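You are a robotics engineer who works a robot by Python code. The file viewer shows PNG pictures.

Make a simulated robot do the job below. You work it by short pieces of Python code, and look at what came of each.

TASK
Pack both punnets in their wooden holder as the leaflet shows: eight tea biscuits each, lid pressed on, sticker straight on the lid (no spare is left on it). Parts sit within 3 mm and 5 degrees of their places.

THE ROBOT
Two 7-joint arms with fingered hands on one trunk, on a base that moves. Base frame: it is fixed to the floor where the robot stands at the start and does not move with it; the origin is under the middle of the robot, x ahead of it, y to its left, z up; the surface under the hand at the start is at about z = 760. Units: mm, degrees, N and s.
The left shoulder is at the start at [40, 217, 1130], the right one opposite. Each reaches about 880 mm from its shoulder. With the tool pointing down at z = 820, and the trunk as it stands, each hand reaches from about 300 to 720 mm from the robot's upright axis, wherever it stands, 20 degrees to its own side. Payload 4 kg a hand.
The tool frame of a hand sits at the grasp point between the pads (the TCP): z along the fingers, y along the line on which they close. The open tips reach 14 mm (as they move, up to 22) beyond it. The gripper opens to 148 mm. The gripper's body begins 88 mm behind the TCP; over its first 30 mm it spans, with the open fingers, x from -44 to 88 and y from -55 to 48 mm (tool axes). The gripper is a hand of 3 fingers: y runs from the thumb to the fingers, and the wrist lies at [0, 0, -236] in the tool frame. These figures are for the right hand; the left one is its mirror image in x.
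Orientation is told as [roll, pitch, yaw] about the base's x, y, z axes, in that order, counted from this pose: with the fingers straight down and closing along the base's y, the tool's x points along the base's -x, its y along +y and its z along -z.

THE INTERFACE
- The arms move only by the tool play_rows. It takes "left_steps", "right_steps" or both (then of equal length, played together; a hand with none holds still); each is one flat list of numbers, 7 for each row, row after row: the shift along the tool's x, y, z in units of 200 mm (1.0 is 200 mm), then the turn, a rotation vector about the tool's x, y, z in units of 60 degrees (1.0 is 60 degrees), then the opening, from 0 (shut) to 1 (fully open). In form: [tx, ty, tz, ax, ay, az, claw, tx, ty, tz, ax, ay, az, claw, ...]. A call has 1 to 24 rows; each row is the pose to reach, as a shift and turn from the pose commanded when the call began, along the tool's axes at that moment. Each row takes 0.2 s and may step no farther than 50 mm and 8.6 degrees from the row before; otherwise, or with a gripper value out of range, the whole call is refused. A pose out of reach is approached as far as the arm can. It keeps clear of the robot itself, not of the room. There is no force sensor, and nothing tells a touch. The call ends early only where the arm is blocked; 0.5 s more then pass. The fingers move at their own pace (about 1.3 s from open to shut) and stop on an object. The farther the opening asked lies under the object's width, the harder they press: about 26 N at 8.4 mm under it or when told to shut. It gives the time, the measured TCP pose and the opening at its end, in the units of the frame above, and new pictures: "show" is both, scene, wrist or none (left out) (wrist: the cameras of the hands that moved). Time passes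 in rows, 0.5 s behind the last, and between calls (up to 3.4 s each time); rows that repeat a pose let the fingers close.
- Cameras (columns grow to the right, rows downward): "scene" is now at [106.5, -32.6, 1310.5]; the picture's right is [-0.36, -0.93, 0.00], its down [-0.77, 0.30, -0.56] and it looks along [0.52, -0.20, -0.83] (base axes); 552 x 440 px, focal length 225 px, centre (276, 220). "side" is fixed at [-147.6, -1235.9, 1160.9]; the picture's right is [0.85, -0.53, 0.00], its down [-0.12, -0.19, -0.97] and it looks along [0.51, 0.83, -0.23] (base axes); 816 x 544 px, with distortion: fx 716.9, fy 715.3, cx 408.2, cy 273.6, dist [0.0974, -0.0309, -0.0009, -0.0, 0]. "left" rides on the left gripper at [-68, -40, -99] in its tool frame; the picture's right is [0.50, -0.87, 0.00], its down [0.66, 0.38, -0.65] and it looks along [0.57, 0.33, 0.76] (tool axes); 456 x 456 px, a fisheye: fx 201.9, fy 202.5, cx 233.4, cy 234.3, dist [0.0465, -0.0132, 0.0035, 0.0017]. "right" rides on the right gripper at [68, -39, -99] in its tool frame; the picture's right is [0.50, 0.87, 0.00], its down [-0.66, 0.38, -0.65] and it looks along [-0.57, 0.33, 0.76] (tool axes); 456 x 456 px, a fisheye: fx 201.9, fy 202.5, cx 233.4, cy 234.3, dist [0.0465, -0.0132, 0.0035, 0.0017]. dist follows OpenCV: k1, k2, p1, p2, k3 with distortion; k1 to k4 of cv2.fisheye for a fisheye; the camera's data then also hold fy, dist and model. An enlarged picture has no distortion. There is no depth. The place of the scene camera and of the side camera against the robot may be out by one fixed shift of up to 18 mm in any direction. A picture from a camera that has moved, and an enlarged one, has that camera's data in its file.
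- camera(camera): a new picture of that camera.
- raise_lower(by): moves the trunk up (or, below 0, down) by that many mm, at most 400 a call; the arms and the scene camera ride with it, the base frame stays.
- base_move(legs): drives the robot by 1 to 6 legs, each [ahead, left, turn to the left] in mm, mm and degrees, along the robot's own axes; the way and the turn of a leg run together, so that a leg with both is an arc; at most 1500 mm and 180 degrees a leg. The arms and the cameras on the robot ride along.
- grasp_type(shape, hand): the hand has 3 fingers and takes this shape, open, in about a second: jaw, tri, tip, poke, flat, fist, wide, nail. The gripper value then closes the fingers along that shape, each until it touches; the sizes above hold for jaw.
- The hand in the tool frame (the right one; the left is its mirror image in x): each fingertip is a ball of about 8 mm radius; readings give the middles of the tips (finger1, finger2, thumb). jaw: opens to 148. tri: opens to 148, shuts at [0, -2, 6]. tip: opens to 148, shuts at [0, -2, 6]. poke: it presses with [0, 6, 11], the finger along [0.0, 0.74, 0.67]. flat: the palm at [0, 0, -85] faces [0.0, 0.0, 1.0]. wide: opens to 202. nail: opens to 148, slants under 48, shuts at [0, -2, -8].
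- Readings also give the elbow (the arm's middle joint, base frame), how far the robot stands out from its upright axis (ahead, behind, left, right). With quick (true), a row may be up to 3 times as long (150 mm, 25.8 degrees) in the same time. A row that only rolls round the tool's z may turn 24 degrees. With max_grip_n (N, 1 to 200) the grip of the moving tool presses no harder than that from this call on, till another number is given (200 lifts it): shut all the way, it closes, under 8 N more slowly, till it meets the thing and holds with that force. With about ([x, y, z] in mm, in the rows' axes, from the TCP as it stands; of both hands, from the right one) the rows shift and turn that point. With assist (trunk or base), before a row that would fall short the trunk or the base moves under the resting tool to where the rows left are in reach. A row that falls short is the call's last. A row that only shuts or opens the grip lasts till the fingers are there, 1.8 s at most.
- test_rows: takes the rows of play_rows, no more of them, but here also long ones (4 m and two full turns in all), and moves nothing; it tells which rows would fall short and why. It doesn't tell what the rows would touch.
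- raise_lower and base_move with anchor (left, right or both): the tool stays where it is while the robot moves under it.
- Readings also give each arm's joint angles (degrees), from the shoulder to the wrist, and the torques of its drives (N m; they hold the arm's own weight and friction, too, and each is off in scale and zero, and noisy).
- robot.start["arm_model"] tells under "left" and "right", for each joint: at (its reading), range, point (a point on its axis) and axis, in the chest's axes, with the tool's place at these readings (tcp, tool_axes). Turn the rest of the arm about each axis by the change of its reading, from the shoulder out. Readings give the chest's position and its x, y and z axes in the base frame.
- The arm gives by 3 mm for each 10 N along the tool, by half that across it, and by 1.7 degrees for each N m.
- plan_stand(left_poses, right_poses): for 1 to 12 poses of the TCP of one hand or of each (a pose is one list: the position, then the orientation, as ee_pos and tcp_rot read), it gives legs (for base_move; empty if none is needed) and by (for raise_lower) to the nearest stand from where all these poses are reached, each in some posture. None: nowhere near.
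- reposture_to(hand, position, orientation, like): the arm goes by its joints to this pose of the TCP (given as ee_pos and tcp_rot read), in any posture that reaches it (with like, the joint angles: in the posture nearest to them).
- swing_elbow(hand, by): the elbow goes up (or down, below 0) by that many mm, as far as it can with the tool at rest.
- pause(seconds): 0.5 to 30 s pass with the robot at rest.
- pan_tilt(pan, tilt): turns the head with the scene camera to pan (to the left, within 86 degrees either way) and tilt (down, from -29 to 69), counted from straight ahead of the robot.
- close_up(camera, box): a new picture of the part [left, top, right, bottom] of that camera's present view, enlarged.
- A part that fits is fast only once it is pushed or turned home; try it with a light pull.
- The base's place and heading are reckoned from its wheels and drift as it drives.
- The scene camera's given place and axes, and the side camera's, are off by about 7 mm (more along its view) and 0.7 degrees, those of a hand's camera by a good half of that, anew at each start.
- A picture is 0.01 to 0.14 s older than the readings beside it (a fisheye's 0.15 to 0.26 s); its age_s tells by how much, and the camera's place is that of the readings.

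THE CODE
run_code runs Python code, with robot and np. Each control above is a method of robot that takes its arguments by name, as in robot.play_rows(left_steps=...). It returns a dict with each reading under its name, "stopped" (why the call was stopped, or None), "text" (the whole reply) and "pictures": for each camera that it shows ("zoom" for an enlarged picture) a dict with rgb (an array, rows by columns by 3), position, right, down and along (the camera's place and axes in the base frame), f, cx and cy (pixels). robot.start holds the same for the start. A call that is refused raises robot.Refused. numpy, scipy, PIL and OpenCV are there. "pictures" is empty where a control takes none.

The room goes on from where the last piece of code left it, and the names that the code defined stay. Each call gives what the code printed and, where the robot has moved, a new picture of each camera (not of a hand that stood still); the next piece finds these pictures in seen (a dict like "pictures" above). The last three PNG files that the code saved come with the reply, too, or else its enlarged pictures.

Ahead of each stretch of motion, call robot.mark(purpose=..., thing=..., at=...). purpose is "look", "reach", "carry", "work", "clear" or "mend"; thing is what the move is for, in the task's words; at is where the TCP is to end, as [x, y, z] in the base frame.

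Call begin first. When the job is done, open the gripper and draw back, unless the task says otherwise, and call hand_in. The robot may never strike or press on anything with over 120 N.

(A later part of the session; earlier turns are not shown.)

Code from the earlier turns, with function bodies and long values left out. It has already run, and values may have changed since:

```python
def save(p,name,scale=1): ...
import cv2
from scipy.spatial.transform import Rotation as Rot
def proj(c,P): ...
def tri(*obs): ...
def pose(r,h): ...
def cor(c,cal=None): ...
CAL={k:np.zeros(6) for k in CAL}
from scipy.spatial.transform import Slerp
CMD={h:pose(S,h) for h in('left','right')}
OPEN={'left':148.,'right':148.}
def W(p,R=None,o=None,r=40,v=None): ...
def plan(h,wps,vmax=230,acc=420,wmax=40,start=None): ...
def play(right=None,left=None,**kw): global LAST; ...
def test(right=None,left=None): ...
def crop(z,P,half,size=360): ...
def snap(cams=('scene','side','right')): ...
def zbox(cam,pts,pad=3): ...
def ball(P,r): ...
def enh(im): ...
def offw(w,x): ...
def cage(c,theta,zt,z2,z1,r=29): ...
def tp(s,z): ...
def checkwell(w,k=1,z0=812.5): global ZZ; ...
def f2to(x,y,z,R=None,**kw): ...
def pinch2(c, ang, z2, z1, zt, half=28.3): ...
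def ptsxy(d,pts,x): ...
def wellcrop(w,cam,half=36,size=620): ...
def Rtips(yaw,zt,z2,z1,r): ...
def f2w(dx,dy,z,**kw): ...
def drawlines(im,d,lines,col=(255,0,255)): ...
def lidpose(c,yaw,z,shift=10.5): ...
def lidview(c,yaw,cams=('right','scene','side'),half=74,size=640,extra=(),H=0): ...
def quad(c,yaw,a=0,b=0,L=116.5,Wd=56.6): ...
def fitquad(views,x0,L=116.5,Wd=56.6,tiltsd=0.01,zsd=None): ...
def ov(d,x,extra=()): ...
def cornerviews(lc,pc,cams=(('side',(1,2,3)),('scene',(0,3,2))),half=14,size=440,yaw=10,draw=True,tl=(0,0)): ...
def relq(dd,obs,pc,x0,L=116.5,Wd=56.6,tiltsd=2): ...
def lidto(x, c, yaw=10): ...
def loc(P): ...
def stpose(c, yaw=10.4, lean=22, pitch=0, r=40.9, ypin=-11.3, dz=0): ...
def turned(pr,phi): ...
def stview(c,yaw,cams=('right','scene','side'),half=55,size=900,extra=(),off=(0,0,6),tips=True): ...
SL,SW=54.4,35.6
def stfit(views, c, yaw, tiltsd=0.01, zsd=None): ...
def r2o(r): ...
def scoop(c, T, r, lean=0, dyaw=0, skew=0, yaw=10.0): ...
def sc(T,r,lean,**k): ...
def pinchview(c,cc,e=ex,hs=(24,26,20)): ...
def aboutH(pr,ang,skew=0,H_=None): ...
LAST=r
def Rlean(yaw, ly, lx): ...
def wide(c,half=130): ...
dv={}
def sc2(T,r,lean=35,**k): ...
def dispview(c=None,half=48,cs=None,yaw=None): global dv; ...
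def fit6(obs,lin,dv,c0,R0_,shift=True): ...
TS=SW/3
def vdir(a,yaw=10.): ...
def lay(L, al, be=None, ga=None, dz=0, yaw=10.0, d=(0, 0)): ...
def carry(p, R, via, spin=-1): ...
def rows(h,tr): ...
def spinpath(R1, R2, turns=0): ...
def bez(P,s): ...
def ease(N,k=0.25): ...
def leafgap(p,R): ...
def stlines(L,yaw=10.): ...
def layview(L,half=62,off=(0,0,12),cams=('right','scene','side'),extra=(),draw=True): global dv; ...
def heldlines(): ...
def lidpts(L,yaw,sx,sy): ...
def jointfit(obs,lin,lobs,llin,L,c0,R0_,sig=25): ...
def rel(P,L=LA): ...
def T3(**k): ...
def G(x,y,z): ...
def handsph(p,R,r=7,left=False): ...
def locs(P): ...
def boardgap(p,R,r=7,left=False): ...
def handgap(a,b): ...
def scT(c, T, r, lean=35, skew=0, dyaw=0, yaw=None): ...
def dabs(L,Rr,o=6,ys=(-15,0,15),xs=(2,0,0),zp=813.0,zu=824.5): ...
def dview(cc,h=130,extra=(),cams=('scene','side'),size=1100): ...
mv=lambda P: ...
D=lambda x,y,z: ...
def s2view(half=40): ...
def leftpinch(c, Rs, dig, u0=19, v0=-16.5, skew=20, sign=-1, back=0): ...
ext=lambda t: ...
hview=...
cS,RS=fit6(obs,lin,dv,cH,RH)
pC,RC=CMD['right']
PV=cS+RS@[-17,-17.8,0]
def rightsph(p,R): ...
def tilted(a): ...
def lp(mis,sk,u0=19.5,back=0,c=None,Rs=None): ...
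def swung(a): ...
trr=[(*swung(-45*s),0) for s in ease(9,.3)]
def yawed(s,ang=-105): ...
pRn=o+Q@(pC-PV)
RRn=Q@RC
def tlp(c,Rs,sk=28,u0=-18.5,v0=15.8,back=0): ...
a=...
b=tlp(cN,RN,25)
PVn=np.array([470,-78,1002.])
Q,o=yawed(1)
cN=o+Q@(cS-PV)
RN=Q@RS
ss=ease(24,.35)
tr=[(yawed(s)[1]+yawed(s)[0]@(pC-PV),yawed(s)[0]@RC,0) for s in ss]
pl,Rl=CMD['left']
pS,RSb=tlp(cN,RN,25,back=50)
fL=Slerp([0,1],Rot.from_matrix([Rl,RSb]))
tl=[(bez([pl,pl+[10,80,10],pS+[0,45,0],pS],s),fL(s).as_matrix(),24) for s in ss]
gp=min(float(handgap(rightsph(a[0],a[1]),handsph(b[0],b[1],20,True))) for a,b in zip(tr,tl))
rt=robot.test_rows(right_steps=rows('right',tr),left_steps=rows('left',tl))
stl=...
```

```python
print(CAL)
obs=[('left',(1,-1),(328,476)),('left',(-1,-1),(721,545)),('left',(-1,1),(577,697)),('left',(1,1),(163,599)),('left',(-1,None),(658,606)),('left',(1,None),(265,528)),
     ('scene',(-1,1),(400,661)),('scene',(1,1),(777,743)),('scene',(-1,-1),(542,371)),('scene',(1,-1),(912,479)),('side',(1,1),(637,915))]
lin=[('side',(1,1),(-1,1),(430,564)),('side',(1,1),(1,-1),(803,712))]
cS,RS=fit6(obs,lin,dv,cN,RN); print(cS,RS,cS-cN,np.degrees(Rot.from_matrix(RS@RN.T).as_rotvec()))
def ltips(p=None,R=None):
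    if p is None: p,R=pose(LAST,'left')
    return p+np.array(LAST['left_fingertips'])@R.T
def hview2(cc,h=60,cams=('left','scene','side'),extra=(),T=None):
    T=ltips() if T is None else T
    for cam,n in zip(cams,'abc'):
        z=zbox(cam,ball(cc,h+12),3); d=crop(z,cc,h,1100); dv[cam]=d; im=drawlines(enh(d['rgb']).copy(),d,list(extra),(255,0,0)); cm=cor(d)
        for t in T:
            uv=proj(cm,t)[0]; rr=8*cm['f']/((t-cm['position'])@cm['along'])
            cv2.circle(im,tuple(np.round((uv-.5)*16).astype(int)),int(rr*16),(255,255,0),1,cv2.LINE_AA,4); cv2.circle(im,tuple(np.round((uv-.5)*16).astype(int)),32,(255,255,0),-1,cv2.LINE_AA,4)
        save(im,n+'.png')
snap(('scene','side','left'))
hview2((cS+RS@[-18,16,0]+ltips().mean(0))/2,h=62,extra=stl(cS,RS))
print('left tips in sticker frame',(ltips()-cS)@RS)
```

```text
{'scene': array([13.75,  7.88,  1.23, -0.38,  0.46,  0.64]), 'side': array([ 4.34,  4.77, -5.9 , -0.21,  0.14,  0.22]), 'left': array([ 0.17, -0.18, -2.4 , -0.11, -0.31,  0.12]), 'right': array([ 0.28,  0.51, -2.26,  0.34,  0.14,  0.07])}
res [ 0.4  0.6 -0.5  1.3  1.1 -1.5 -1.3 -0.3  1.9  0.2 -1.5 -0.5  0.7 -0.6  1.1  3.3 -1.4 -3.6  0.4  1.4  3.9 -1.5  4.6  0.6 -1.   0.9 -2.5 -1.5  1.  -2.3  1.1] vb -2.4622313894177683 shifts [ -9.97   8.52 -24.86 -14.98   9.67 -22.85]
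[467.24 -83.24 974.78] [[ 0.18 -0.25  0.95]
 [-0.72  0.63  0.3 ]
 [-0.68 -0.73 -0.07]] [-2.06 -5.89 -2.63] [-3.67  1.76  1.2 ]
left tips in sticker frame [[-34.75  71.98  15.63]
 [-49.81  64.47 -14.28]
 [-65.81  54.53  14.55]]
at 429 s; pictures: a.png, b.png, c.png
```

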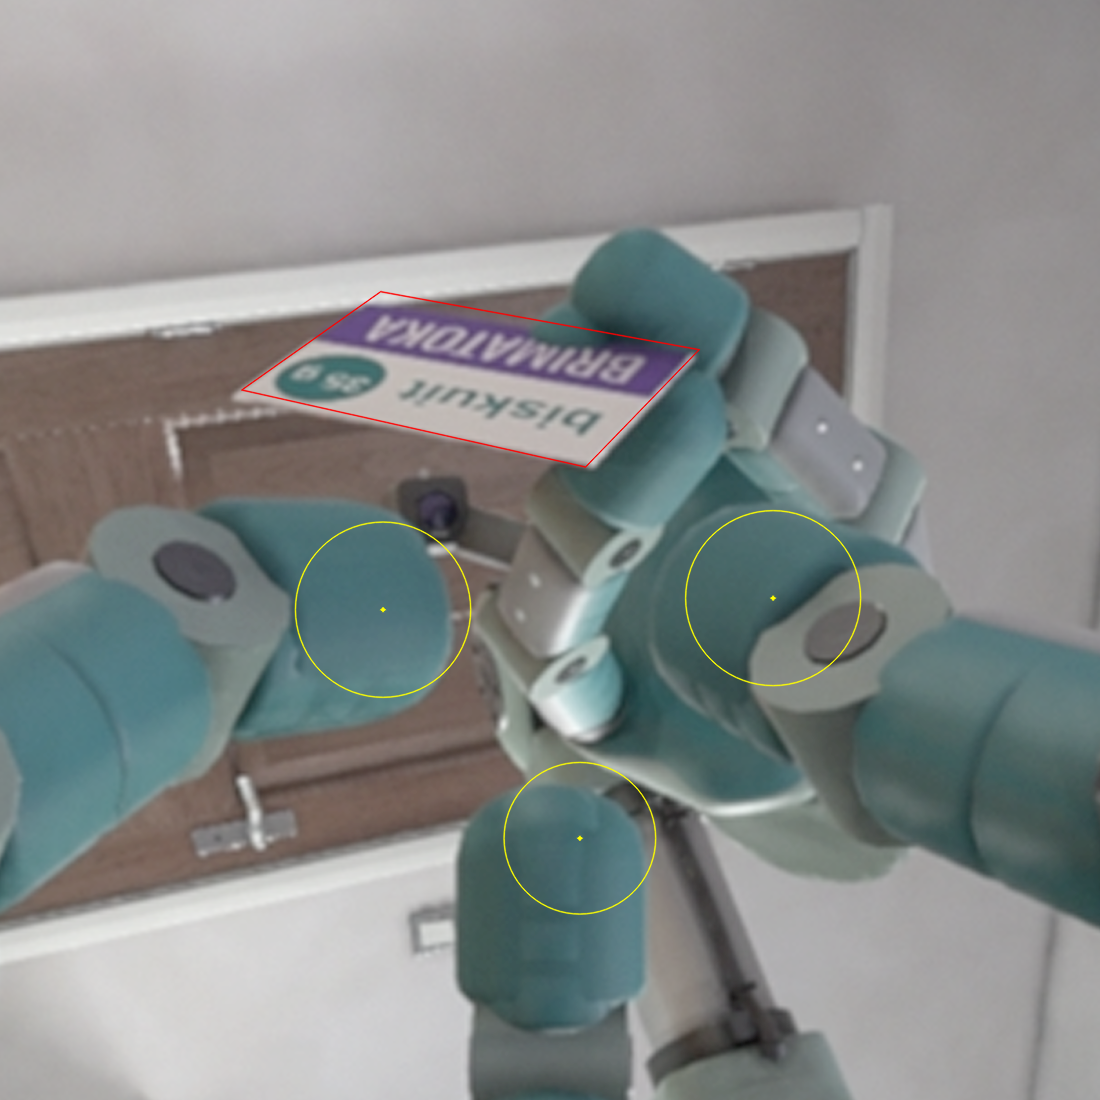

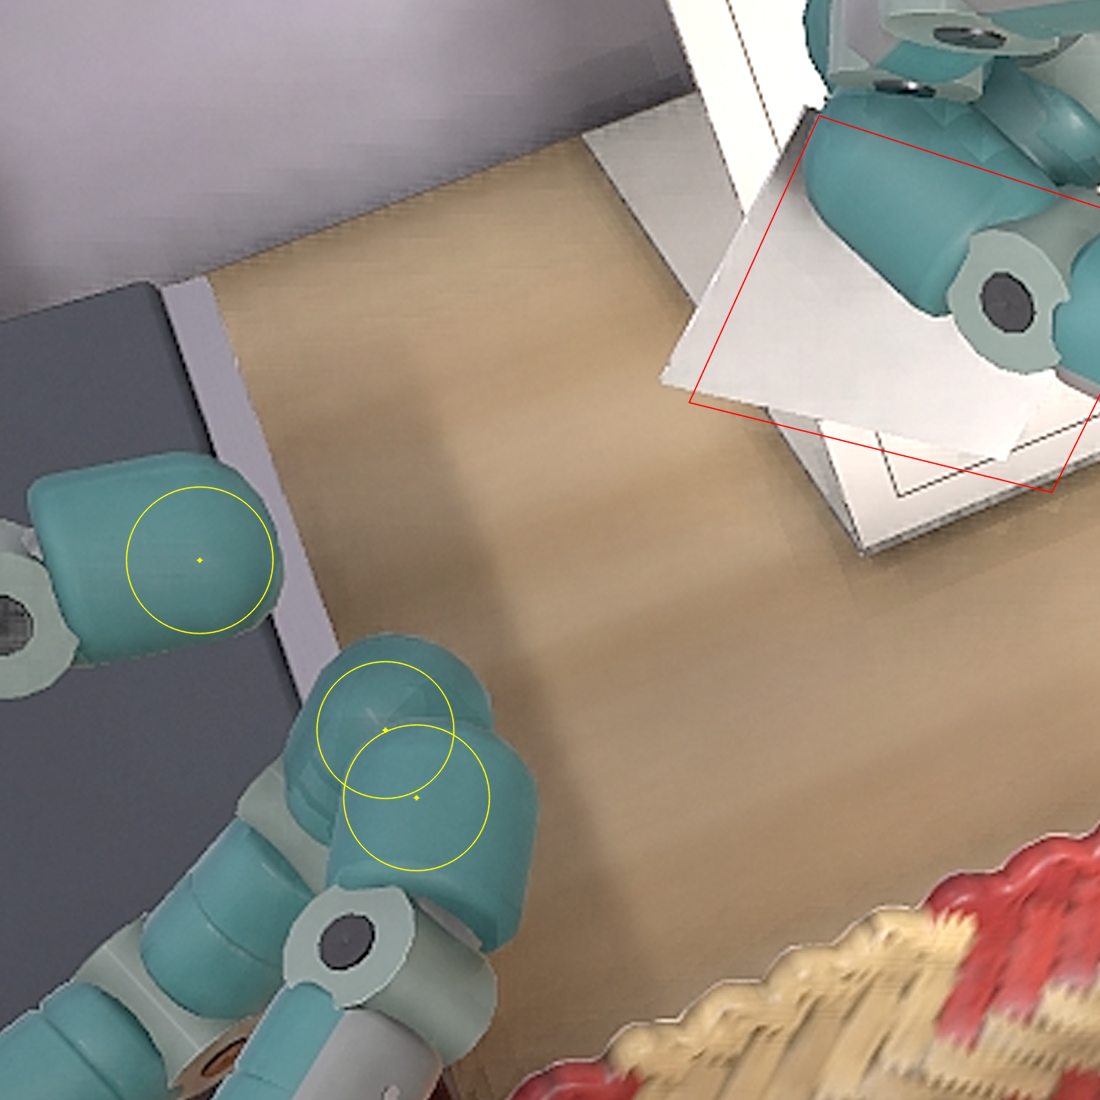

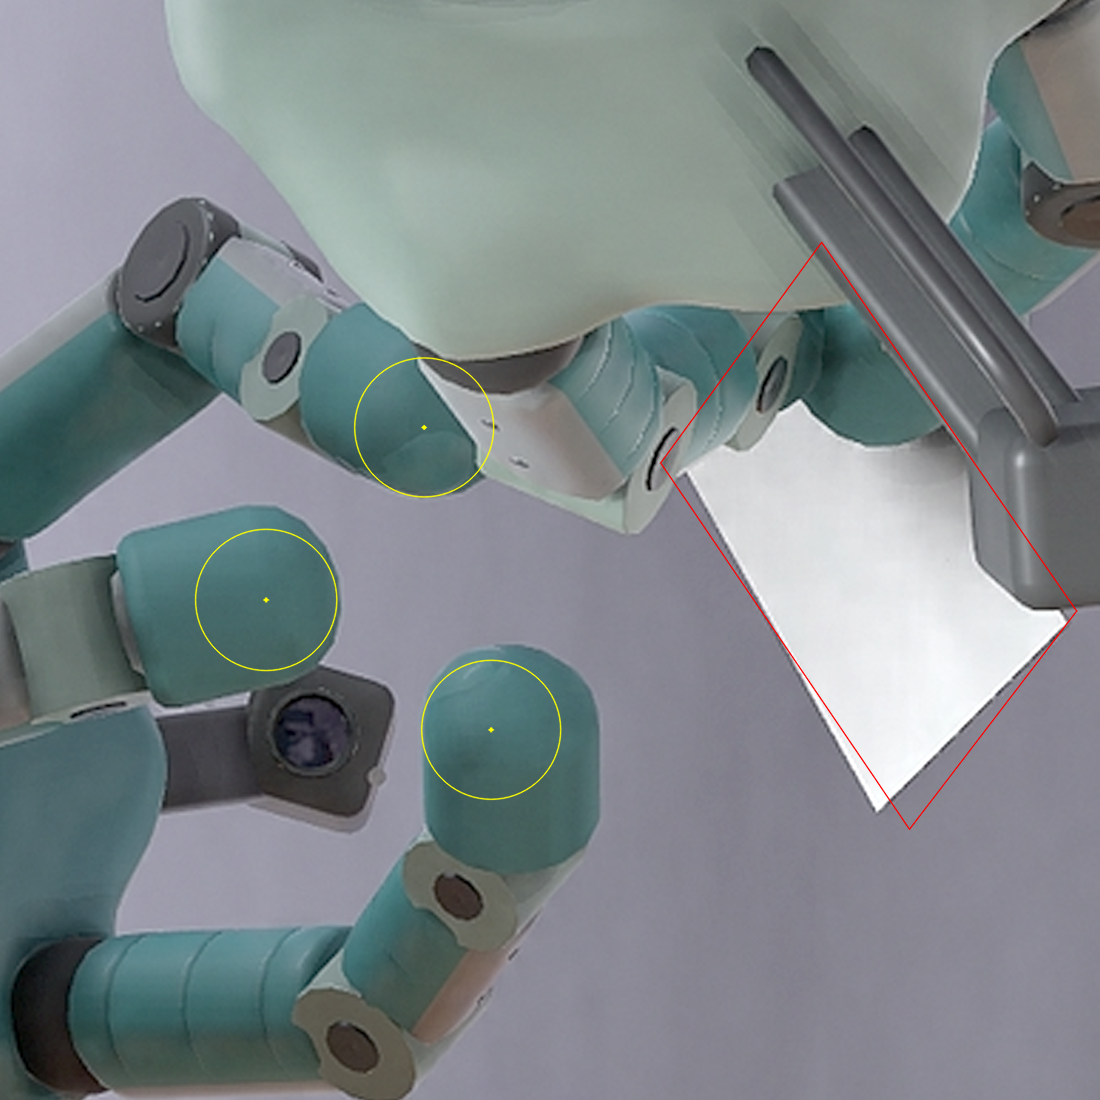

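```python
TLp,res=tri((cor(dv['scene']),(660,381)),(cor(dv['side']),(684,468)),(cor(dv['left']),(588+18,467))); print(TLp,res,cS+RS@[-SL/2,SW/2,0])
cA=TLp-RS@[-SL/2,SW/2,0]
LERR=pose(LAST,'left')[0]-CMD['left'][0]; print(LERR)
pa,Ra=tlp(cA,RS,24,back=16); pa=pa-LERR
print(handgap(handsph(*tlp(cA,RS,24),20,True),rightsph(*CMD['right'])))
tl=plan('left',[W(pa,Ra,24,v=45)],acc=120)
robot.mark(purpose='mend',thing='second sticker (pass it to the left hand)',at=list(map(float,pa)))
r=play(left=tl)
snap(('scene','side','left'))
hview2(cA+RS@[-20,18,0],h=42,extra=stl(cA,RS))
print('left tips in sticker frame',(ltips()-cA)@RS)
```

```text
[460.16 -50.4  980.79] [1.   2.34 2.33] [457.92 -52.55 980.07]
[-1.24  3.46 -1.56]
13.6
t 431.6 stopped None | left [453.5 -39.9 968.1] rpy [-117.6, 30.9, 4.2] w 23.6 | err [-3.31  2.37 -1.12] [-0.01 -0.19  0.08]
   tips [[-17.0, 10.8, 5.6], [17.3, 9.7, 6.2], [0.4, -20.3, 6.5]] q [14.5, 16.3, -27.9, 109.4, -69.6, 39.0, -58.7] tq [9.31, 2.28, 3.83, 4.55, 0.28, 0.09, -0.12] chest [5.5, -0.3, 1127.7]
left tips in sticker frame [[ -8.77  37.52   7.06]
 [-24.99  29.67 -22.16]
 [-40.98  22.24   7.42]]
at 435 s; pictures: scene, left, side, a.png, b.png, c.png
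```

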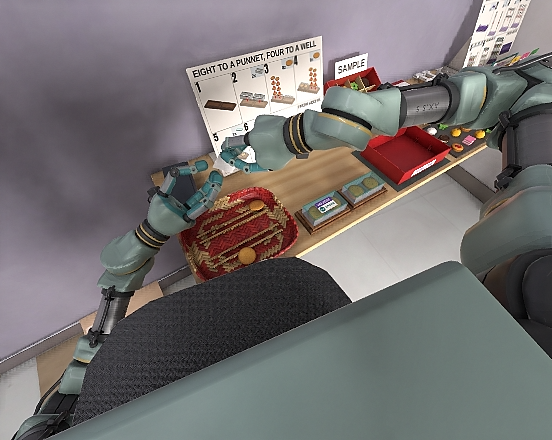

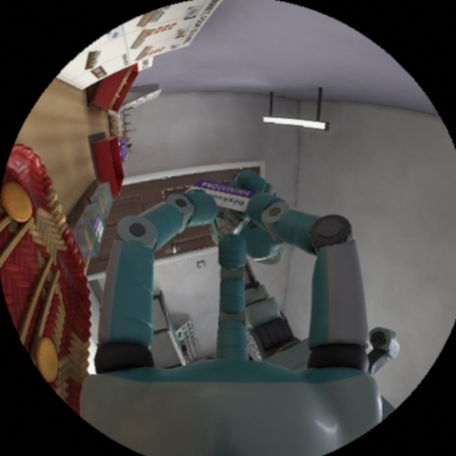

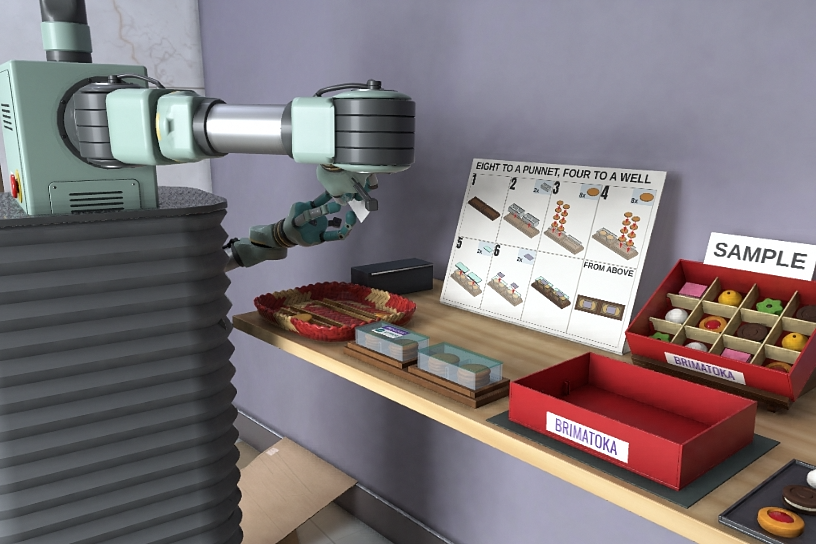

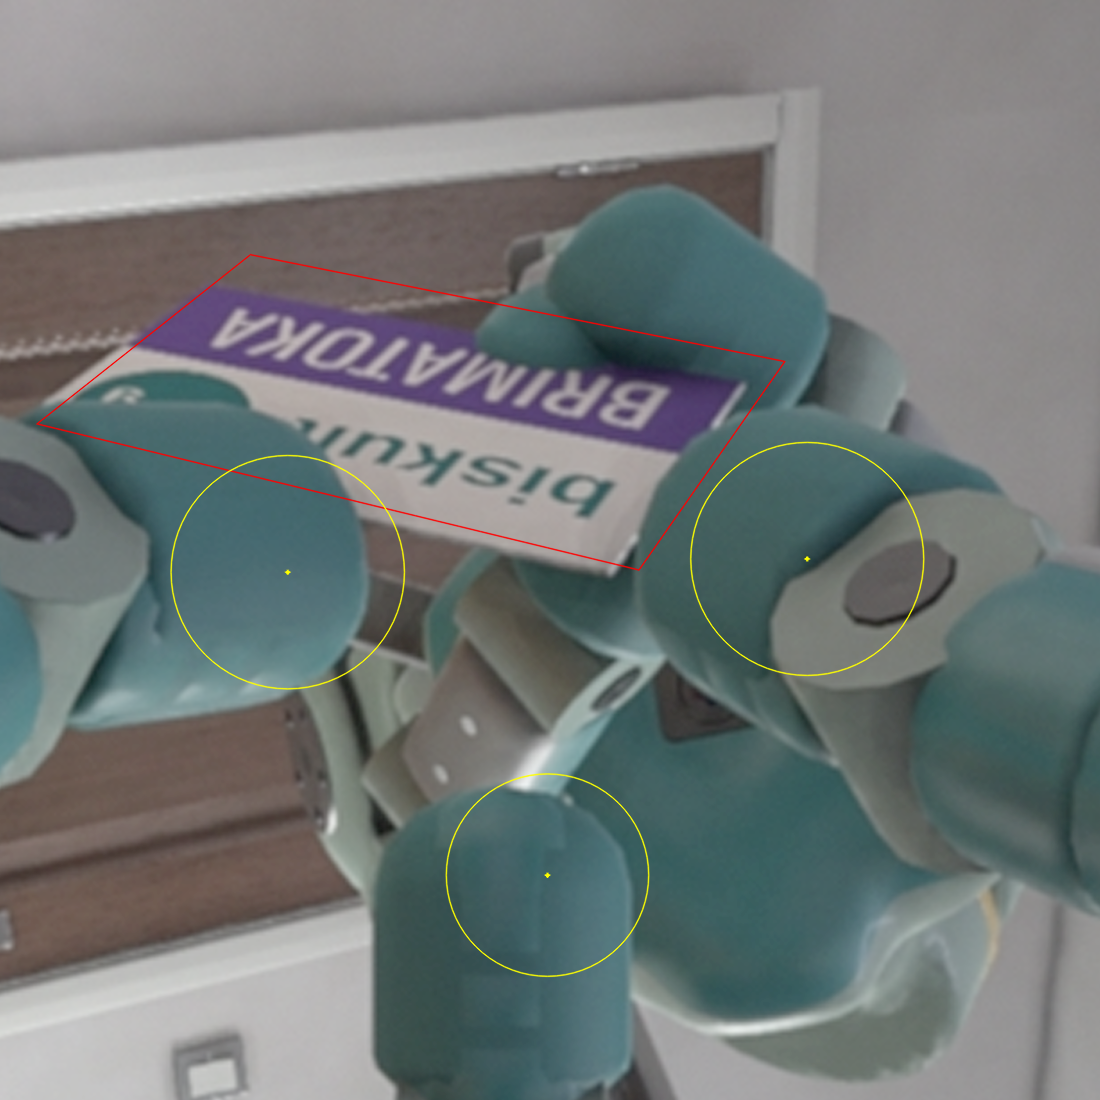

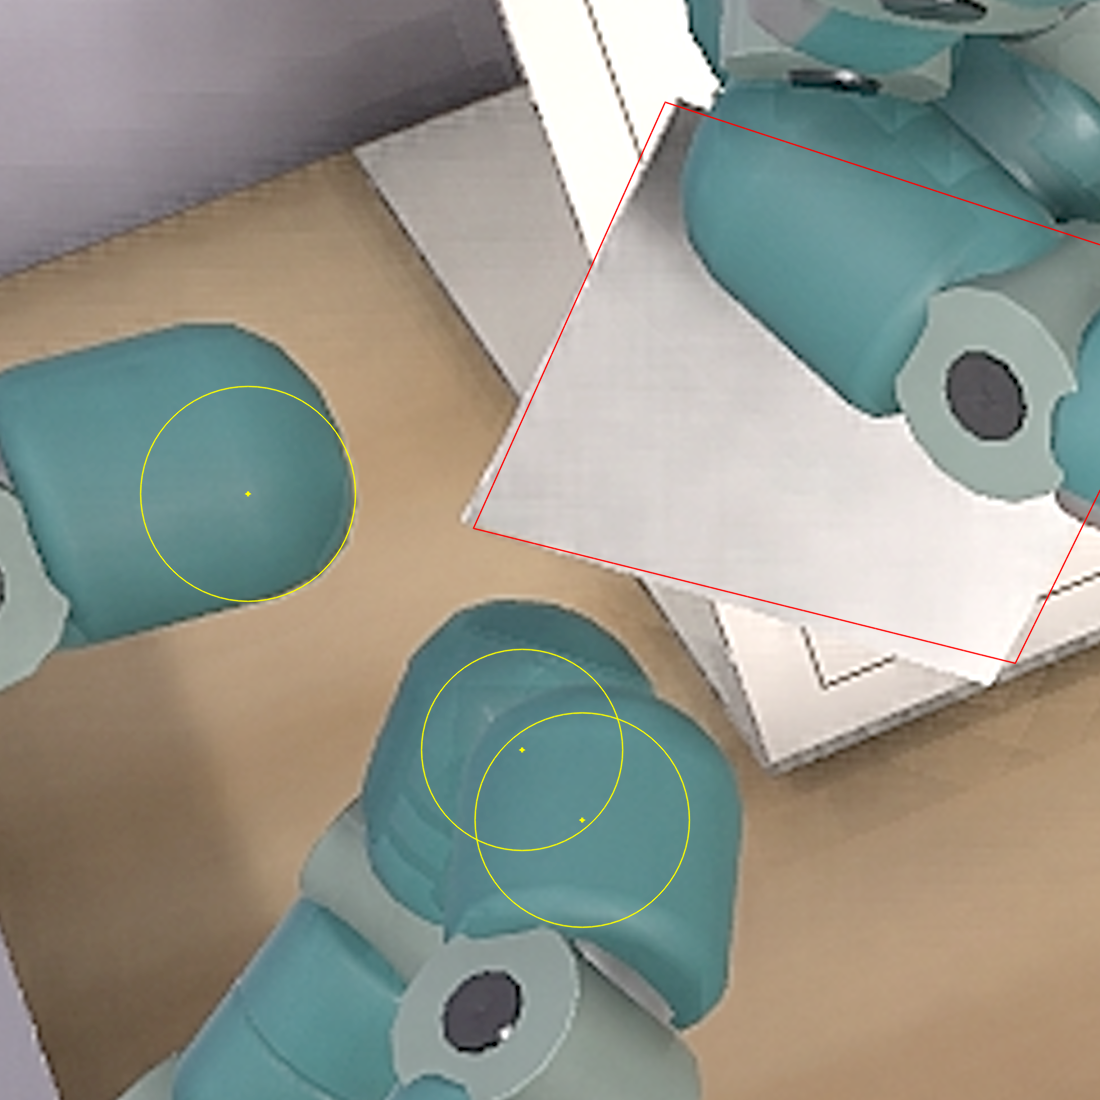

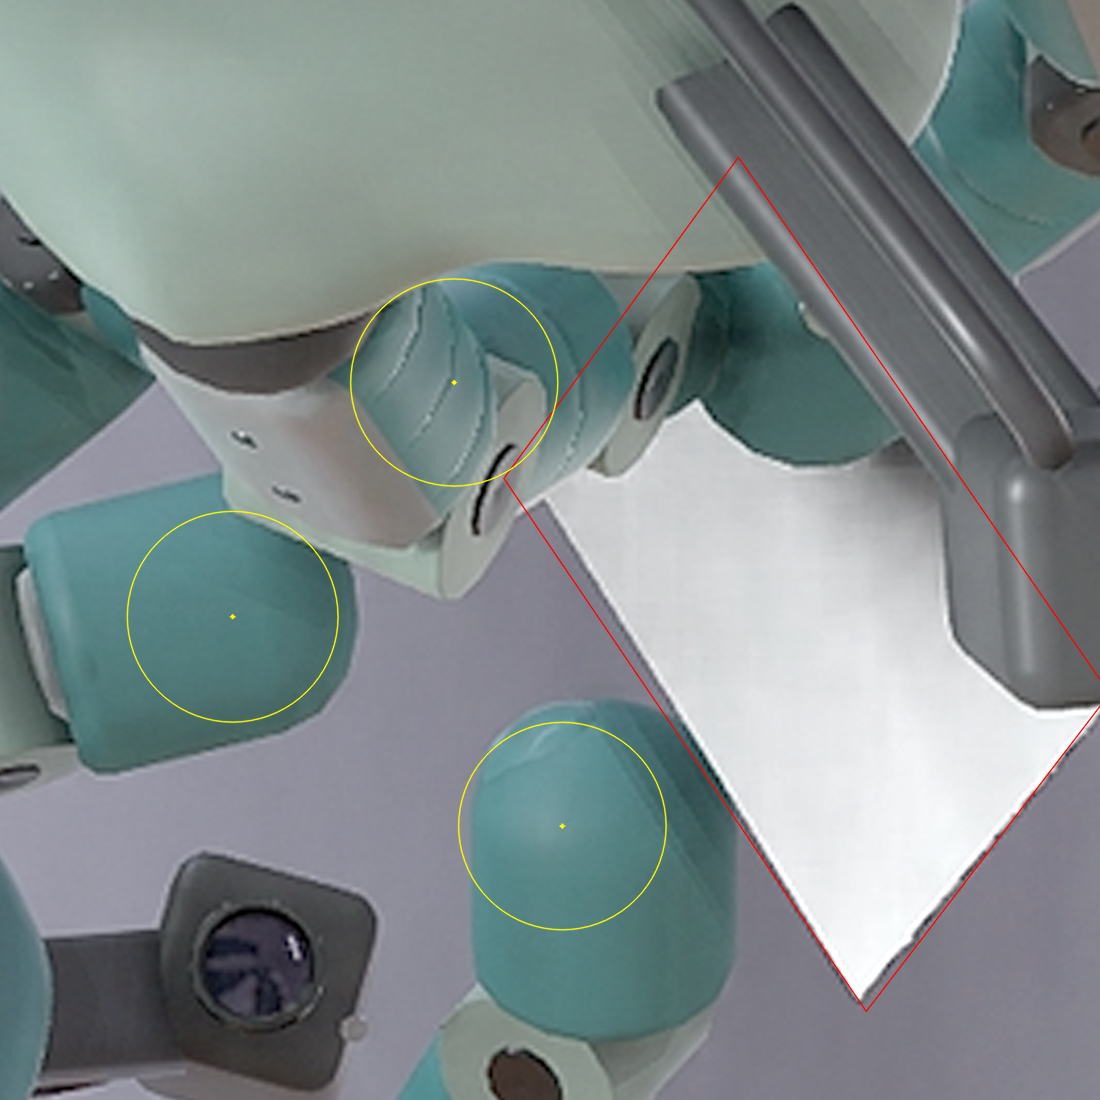

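```python
import inspect
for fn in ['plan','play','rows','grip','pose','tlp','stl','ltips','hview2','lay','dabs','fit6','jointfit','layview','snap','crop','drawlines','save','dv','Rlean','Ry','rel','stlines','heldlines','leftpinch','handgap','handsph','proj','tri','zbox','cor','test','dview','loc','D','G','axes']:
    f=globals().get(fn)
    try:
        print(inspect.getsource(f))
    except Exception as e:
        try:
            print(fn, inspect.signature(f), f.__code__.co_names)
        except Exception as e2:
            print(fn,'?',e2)
print(CMD,OPEN)
print(cA,RS)
```

```text
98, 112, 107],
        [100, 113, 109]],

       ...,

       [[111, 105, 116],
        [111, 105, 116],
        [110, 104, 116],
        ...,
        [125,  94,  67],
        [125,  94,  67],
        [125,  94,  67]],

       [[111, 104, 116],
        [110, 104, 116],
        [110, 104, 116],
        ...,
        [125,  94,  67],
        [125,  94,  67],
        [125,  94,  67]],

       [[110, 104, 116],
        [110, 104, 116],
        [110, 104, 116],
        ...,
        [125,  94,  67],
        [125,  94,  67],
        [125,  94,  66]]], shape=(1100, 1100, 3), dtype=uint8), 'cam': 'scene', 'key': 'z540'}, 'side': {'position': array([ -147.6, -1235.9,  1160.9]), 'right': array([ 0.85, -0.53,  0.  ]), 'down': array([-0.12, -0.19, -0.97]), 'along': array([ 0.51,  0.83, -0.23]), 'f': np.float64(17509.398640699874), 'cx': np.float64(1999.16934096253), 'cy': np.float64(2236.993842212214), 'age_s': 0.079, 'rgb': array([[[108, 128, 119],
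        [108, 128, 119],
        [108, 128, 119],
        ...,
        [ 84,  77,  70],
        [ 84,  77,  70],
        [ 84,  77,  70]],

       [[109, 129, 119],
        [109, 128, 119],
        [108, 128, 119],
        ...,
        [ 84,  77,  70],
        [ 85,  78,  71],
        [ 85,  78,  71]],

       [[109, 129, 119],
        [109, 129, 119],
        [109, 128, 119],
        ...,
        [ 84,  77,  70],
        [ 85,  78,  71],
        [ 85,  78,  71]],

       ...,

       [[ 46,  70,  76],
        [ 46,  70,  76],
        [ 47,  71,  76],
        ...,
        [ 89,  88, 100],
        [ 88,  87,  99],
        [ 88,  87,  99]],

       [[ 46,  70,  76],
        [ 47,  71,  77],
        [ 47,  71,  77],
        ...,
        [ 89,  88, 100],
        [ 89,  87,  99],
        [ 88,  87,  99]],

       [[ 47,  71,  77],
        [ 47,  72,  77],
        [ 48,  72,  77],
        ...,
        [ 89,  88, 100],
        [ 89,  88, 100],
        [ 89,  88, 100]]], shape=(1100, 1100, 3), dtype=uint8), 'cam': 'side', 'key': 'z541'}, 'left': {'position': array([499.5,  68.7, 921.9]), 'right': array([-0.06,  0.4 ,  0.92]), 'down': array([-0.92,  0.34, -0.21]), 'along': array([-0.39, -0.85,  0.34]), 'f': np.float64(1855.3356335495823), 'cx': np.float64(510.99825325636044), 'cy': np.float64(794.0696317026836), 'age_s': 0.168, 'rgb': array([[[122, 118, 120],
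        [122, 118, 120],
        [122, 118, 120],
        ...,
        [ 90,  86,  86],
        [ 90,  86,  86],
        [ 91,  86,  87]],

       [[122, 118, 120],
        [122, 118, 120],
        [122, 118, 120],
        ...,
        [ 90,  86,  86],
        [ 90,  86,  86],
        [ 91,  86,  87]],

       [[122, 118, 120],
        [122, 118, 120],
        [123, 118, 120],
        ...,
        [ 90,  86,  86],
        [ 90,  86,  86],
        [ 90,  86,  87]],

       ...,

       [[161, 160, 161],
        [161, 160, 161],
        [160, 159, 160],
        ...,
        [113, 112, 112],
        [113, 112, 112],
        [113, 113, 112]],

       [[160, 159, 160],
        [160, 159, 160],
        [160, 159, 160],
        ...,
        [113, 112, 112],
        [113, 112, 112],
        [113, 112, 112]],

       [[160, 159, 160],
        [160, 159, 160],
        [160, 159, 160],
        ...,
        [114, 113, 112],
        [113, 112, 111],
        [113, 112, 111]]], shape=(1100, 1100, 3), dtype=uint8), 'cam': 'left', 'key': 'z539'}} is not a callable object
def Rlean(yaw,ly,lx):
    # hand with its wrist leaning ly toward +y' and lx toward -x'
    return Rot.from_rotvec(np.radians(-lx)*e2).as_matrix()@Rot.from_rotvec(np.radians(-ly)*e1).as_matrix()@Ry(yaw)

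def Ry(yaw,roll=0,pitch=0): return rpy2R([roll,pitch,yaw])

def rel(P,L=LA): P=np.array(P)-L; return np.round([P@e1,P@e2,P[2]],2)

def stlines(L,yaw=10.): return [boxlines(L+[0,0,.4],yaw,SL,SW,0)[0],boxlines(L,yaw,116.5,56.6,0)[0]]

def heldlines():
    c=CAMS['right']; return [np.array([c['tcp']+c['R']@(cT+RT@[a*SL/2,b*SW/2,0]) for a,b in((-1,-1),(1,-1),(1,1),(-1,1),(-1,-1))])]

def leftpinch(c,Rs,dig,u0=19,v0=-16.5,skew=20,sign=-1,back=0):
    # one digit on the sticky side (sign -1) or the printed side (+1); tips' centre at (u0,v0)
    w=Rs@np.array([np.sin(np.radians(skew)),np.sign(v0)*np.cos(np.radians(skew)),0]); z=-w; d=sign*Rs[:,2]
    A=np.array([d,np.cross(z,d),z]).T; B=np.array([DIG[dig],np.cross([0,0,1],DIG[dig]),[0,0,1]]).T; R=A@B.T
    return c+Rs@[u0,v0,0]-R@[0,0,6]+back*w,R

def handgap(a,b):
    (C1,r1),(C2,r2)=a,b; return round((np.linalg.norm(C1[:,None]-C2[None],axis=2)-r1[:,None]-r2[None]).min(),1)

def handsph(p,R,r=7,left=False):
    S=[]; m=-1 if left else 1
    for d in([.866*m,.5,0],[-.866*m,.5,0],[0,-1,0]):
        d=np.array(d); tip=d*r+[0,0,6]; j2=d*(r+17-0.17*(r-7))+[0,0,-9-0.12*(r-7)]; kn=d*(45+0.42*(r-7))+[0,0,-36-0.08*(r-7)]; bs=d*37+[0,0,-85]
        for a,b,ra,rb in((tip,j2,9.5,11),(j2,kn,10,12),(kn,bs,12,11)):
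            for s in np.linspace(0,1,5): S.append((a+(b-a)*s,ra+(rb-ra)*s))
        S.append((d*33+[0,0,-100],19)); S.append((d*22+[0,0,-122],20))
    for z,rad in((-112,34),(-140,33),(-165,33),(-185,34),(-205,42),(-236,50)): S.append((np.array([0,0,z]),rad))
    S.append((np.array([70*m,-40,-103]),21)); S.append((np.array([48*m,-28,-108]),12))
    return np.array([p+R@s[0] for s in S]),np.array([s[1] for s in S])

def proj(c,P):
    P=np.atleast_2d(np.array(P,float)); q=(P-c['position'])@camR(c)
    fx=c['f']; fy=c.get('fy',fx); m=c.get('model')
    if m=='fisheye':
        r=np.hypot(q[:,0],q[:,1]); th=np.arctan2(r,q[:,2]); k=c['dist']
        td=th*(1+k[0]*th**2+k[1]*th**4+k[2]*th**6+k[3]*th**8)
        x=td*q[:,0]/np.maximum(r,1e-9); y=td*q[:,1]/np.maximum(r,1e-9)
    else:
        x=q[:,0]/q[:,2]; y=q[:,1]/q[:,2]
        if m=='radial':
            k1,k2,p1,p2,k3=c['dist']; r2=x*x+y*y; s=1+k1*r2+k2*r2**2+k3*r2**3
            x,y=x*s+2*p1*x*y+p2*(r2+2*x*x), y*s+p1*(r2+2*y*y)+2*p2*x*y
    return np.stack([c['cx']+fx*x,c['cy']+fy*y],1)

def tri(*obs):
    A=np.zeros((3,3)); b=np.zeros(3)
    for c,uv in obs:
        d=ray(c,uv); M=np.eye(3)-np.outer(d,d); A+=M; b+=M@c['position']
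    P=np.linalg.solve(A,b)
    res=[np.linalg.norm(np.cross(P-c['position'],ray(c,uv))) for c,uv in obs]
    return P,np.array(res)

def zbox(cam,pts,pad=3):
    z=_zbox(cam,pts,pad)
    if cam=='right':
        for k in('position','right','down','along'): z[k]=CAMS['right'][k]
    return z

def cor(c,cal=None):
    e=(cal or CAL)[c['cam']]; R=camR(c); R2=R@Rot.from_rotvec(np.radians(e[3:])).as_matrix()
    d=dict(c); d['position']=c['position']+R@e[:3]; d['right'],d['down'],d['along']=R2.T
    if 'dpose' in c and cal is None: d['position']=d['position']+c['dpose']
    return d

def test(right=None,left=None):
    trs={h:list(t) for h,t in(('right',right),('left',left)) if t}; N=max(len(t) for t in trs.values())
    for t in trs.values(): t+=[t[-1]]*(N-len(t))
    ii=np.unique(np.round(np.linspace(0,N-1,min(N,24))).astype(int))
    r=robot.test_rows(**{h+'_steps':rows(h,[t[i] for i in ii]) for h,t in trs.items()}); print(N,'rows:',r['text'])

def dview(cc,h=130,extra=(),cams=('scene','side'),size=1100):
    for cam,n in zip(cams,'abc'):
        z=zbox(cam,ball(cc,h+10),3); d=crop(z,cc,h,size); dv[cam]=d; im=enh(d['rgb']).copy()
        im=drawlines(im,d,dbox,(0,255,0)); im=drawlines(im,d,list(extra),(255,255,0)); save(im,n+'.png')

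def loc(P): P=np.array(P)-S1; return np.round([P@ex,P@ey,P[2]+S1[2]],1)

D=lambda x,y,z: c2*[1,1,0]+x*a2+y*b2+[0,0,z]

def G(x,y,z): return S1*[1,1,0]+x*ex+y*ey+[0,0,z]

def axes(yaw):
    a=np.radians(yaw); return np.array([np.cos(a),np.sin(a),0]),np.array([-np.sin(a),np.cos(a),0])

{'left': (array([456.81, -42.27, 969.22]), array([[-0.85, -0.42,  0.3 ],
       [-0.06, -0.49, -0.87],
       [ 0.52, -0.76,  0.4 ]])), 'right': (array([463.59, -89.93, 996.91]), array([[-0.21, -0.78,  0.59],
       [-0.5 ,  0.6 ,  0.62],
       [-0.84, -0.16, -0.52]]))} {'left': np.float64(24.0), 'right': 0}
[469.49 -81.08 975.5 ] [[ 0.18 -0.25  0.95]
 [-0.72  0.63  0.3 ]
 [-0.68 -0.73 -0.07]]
at 435 s; pictures: none, as the robot has not moved
```

```python
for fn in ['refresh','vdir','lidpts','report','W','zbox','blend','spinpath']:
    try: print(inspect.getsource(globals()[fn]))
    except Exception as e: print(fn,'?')
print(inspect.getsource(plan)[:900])
print(LAST.keys()); print(TS,SL,SW,LERR)
snap(('scene','side','left'))
cc=cA+RS@[-15,10,0]
hview2(cc,50,extra=stl(cA,RS))
```

```text
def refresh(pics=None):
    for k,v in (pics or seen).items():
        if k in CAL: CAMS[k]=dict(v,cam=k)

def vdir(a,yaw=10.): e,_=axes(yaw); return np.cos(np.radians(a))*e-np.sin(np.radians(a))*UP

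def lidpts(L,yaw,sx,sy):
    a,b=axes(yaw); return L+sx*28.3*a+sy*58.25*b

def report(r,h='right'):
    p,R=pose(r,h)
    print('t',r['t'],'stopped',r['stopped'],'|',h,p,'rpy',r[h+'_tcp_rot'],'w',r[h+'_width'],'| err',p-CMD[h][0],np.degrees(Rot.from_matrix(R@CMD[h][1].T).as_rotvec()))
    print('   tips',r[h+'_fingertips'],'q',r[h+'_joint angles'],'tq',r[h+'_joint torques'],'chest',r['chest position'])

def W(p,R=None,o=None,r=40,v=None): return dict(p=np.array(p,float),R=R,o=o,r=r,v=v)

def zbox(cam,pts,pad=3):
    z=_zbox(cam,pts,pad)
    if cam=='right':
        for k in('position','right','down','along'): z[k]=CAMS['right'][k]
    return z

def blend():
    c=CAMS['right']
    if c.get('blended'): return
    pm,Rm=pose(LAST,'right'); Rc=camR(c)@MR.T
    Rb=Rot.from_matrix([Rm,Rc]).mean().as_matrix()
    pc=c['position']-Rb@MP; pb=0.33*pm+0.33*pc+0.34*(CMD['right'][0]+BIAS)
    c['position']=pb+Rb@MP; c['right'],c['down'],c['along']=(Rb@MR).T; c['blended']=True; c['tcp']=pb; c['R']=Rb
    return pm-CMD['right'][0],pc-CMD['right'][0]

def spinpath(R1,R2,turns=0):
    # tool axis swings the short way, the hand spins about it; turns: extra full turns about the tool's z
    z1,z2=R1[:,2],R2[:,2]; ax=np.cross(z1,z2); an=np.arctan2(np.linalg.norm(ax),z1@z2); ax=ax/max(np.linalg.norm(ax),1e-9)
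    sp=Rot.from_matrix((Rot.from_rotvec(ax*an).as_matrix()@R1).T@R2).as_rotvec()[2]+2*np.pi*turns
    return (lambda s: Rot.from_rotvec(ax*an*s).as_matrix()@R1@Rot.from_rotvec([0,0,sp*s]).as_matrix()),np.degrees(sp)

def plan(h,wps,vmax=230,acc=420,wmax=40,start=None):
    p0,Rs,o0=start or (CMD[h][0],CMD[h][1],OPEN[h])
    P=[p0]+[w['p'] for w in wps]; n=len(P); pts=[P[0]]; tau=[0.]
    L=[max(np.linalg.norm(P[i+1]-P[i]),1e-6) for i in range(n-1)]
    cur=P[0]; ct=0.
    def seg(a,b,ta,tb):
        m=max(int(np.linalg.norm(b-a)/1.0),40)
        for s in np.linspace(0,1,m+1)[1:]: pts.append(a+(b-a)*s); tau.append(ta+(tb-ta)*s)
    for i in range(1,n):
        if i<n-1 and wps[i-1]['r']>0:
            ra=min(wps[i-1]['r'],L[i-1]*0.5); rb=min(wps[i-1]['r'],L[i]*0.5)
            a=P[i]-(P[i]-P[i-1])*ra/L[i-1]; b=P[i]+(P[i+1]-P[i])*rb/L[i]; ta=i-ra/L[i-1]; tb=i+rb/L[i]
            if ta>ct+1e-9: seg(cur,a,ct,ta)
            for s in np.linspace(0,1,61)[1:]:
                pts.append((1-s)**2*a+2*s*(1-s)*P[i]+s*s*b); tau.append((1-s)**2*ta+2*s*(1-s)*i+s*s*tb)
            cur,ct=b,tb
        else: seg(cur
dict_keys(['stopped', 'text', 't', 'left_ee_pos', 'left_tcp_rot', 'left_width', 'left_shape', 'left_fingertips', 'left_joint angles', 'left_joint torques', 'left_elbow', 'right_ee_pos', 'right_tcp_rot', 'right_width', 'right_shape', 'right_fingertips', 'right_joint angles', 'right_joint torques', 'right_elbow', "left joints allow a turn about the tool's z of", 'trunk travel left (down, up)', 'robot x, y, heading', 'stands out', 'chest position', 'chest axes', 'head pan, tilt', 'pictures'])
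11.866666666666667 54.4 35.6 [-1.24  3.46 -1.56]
at 442 s; pictures: a.png, b.png, c.png
```

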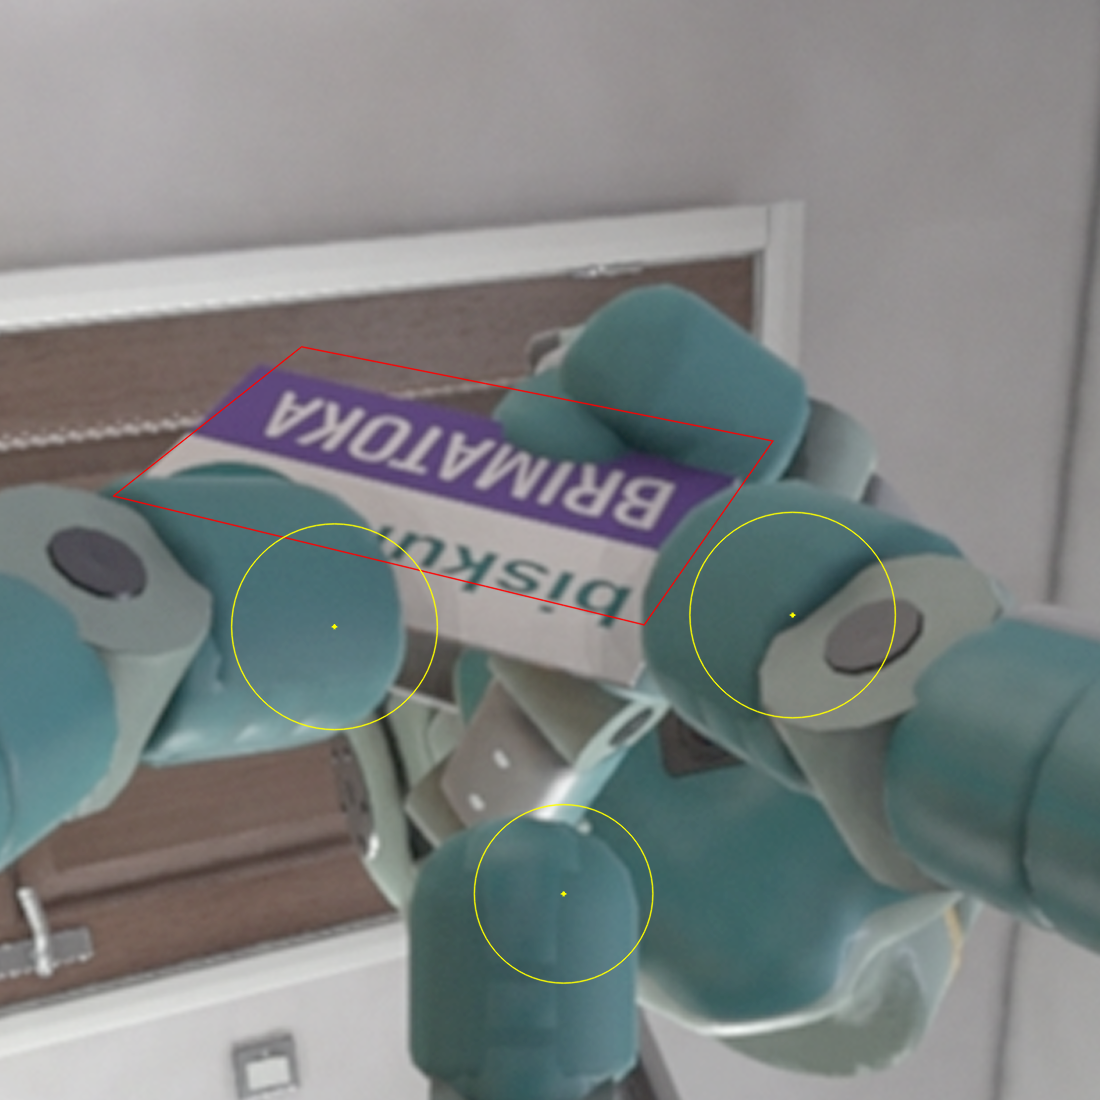

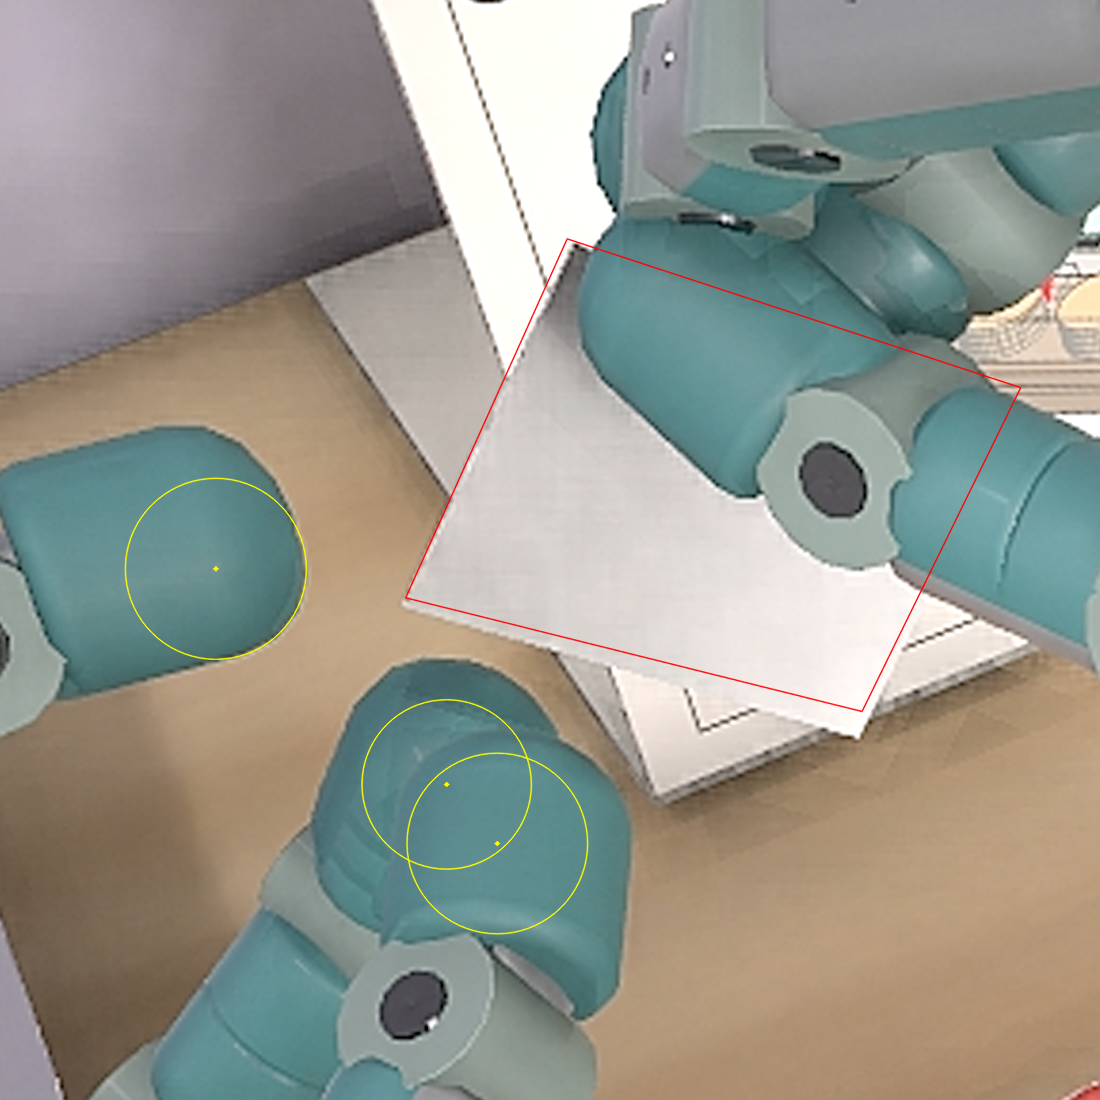

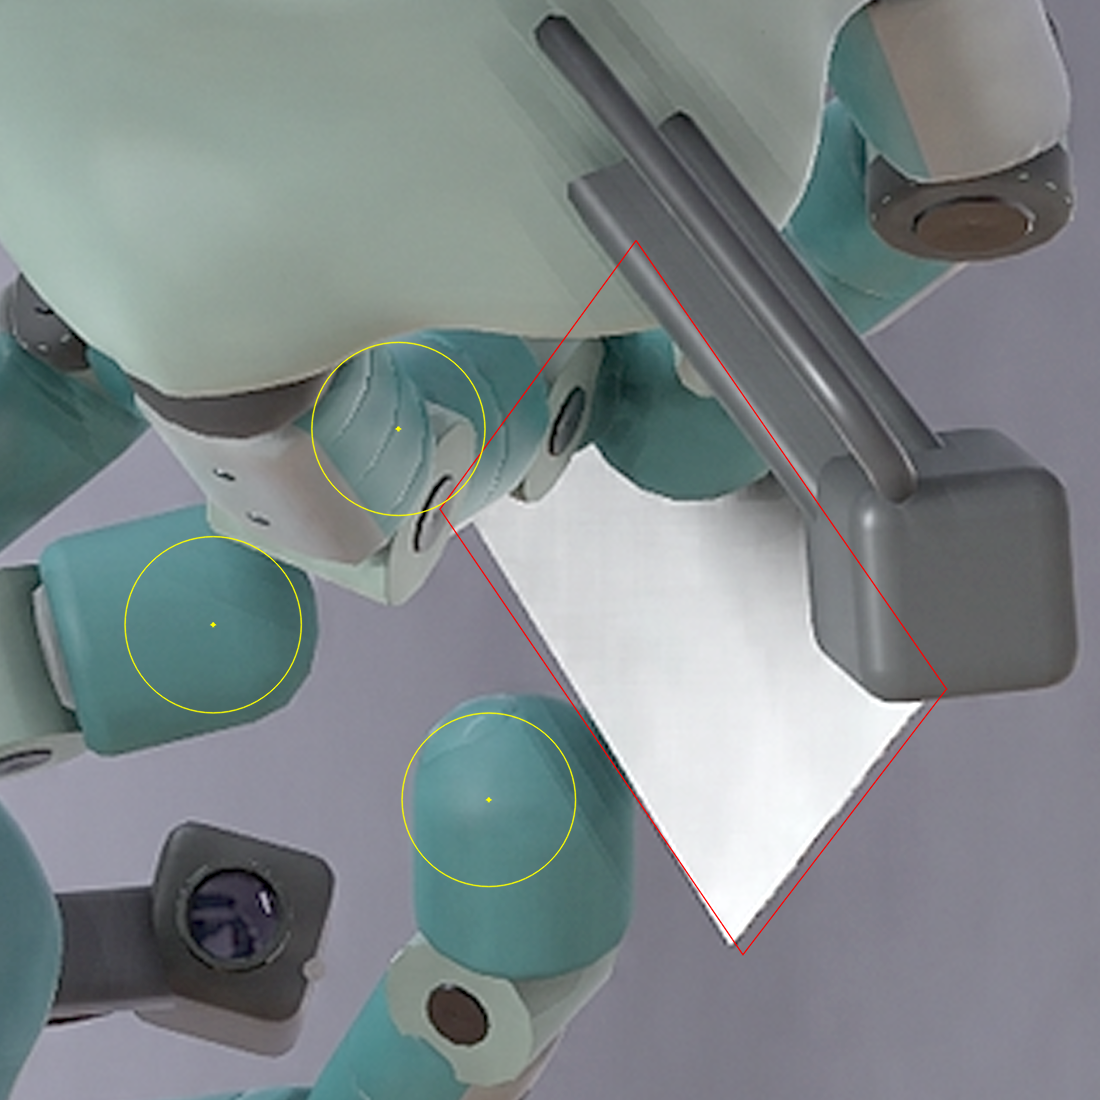

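```python
p,R=CMD['left']; q=p+15*R[:,2]+1.0*RS[:,2]
robot.mark(purpose='mend',thing='second sticker',at=[float(x) for x in q])
play(left=plan('left',[W(q,R,24)],vmax=30,acc=80))
snap(('scene','side','left'))
print([np.round(RS.T@(t-cA),1) for t in ltips()])
hview2(cc,50,extra=stl(cA,RS))
```

```text
t 443.9 stopped None | left [461.2 -51.9 973.9] rpy [-117.6, 30.9, 4.2] w 23.6 | err [-1.1   3.07 -1.2 ] [-0.01 -0.19  0.08]
   tips [[-17.0, 10.8, 5.6], [17.3, 9.7, 6.2], [0.4, -20.3, 6.5]] q [16.2, 15.2, -29.4, 108.6, -70.6, 37.4, -57.1] tq [10.2, 1.62, 4.41, 4.94, 0.24, 0.14, -0.03] chest [5.5, -0.4, 1127.7]
[array([-2.7, 23.8, 10.4]), array([-18.9,  15.9, -18.8]), array([-34.9,   8.5,  10.7])]
at 447 s; pictures: scene, left, side, a.png, b.png, c.png
```

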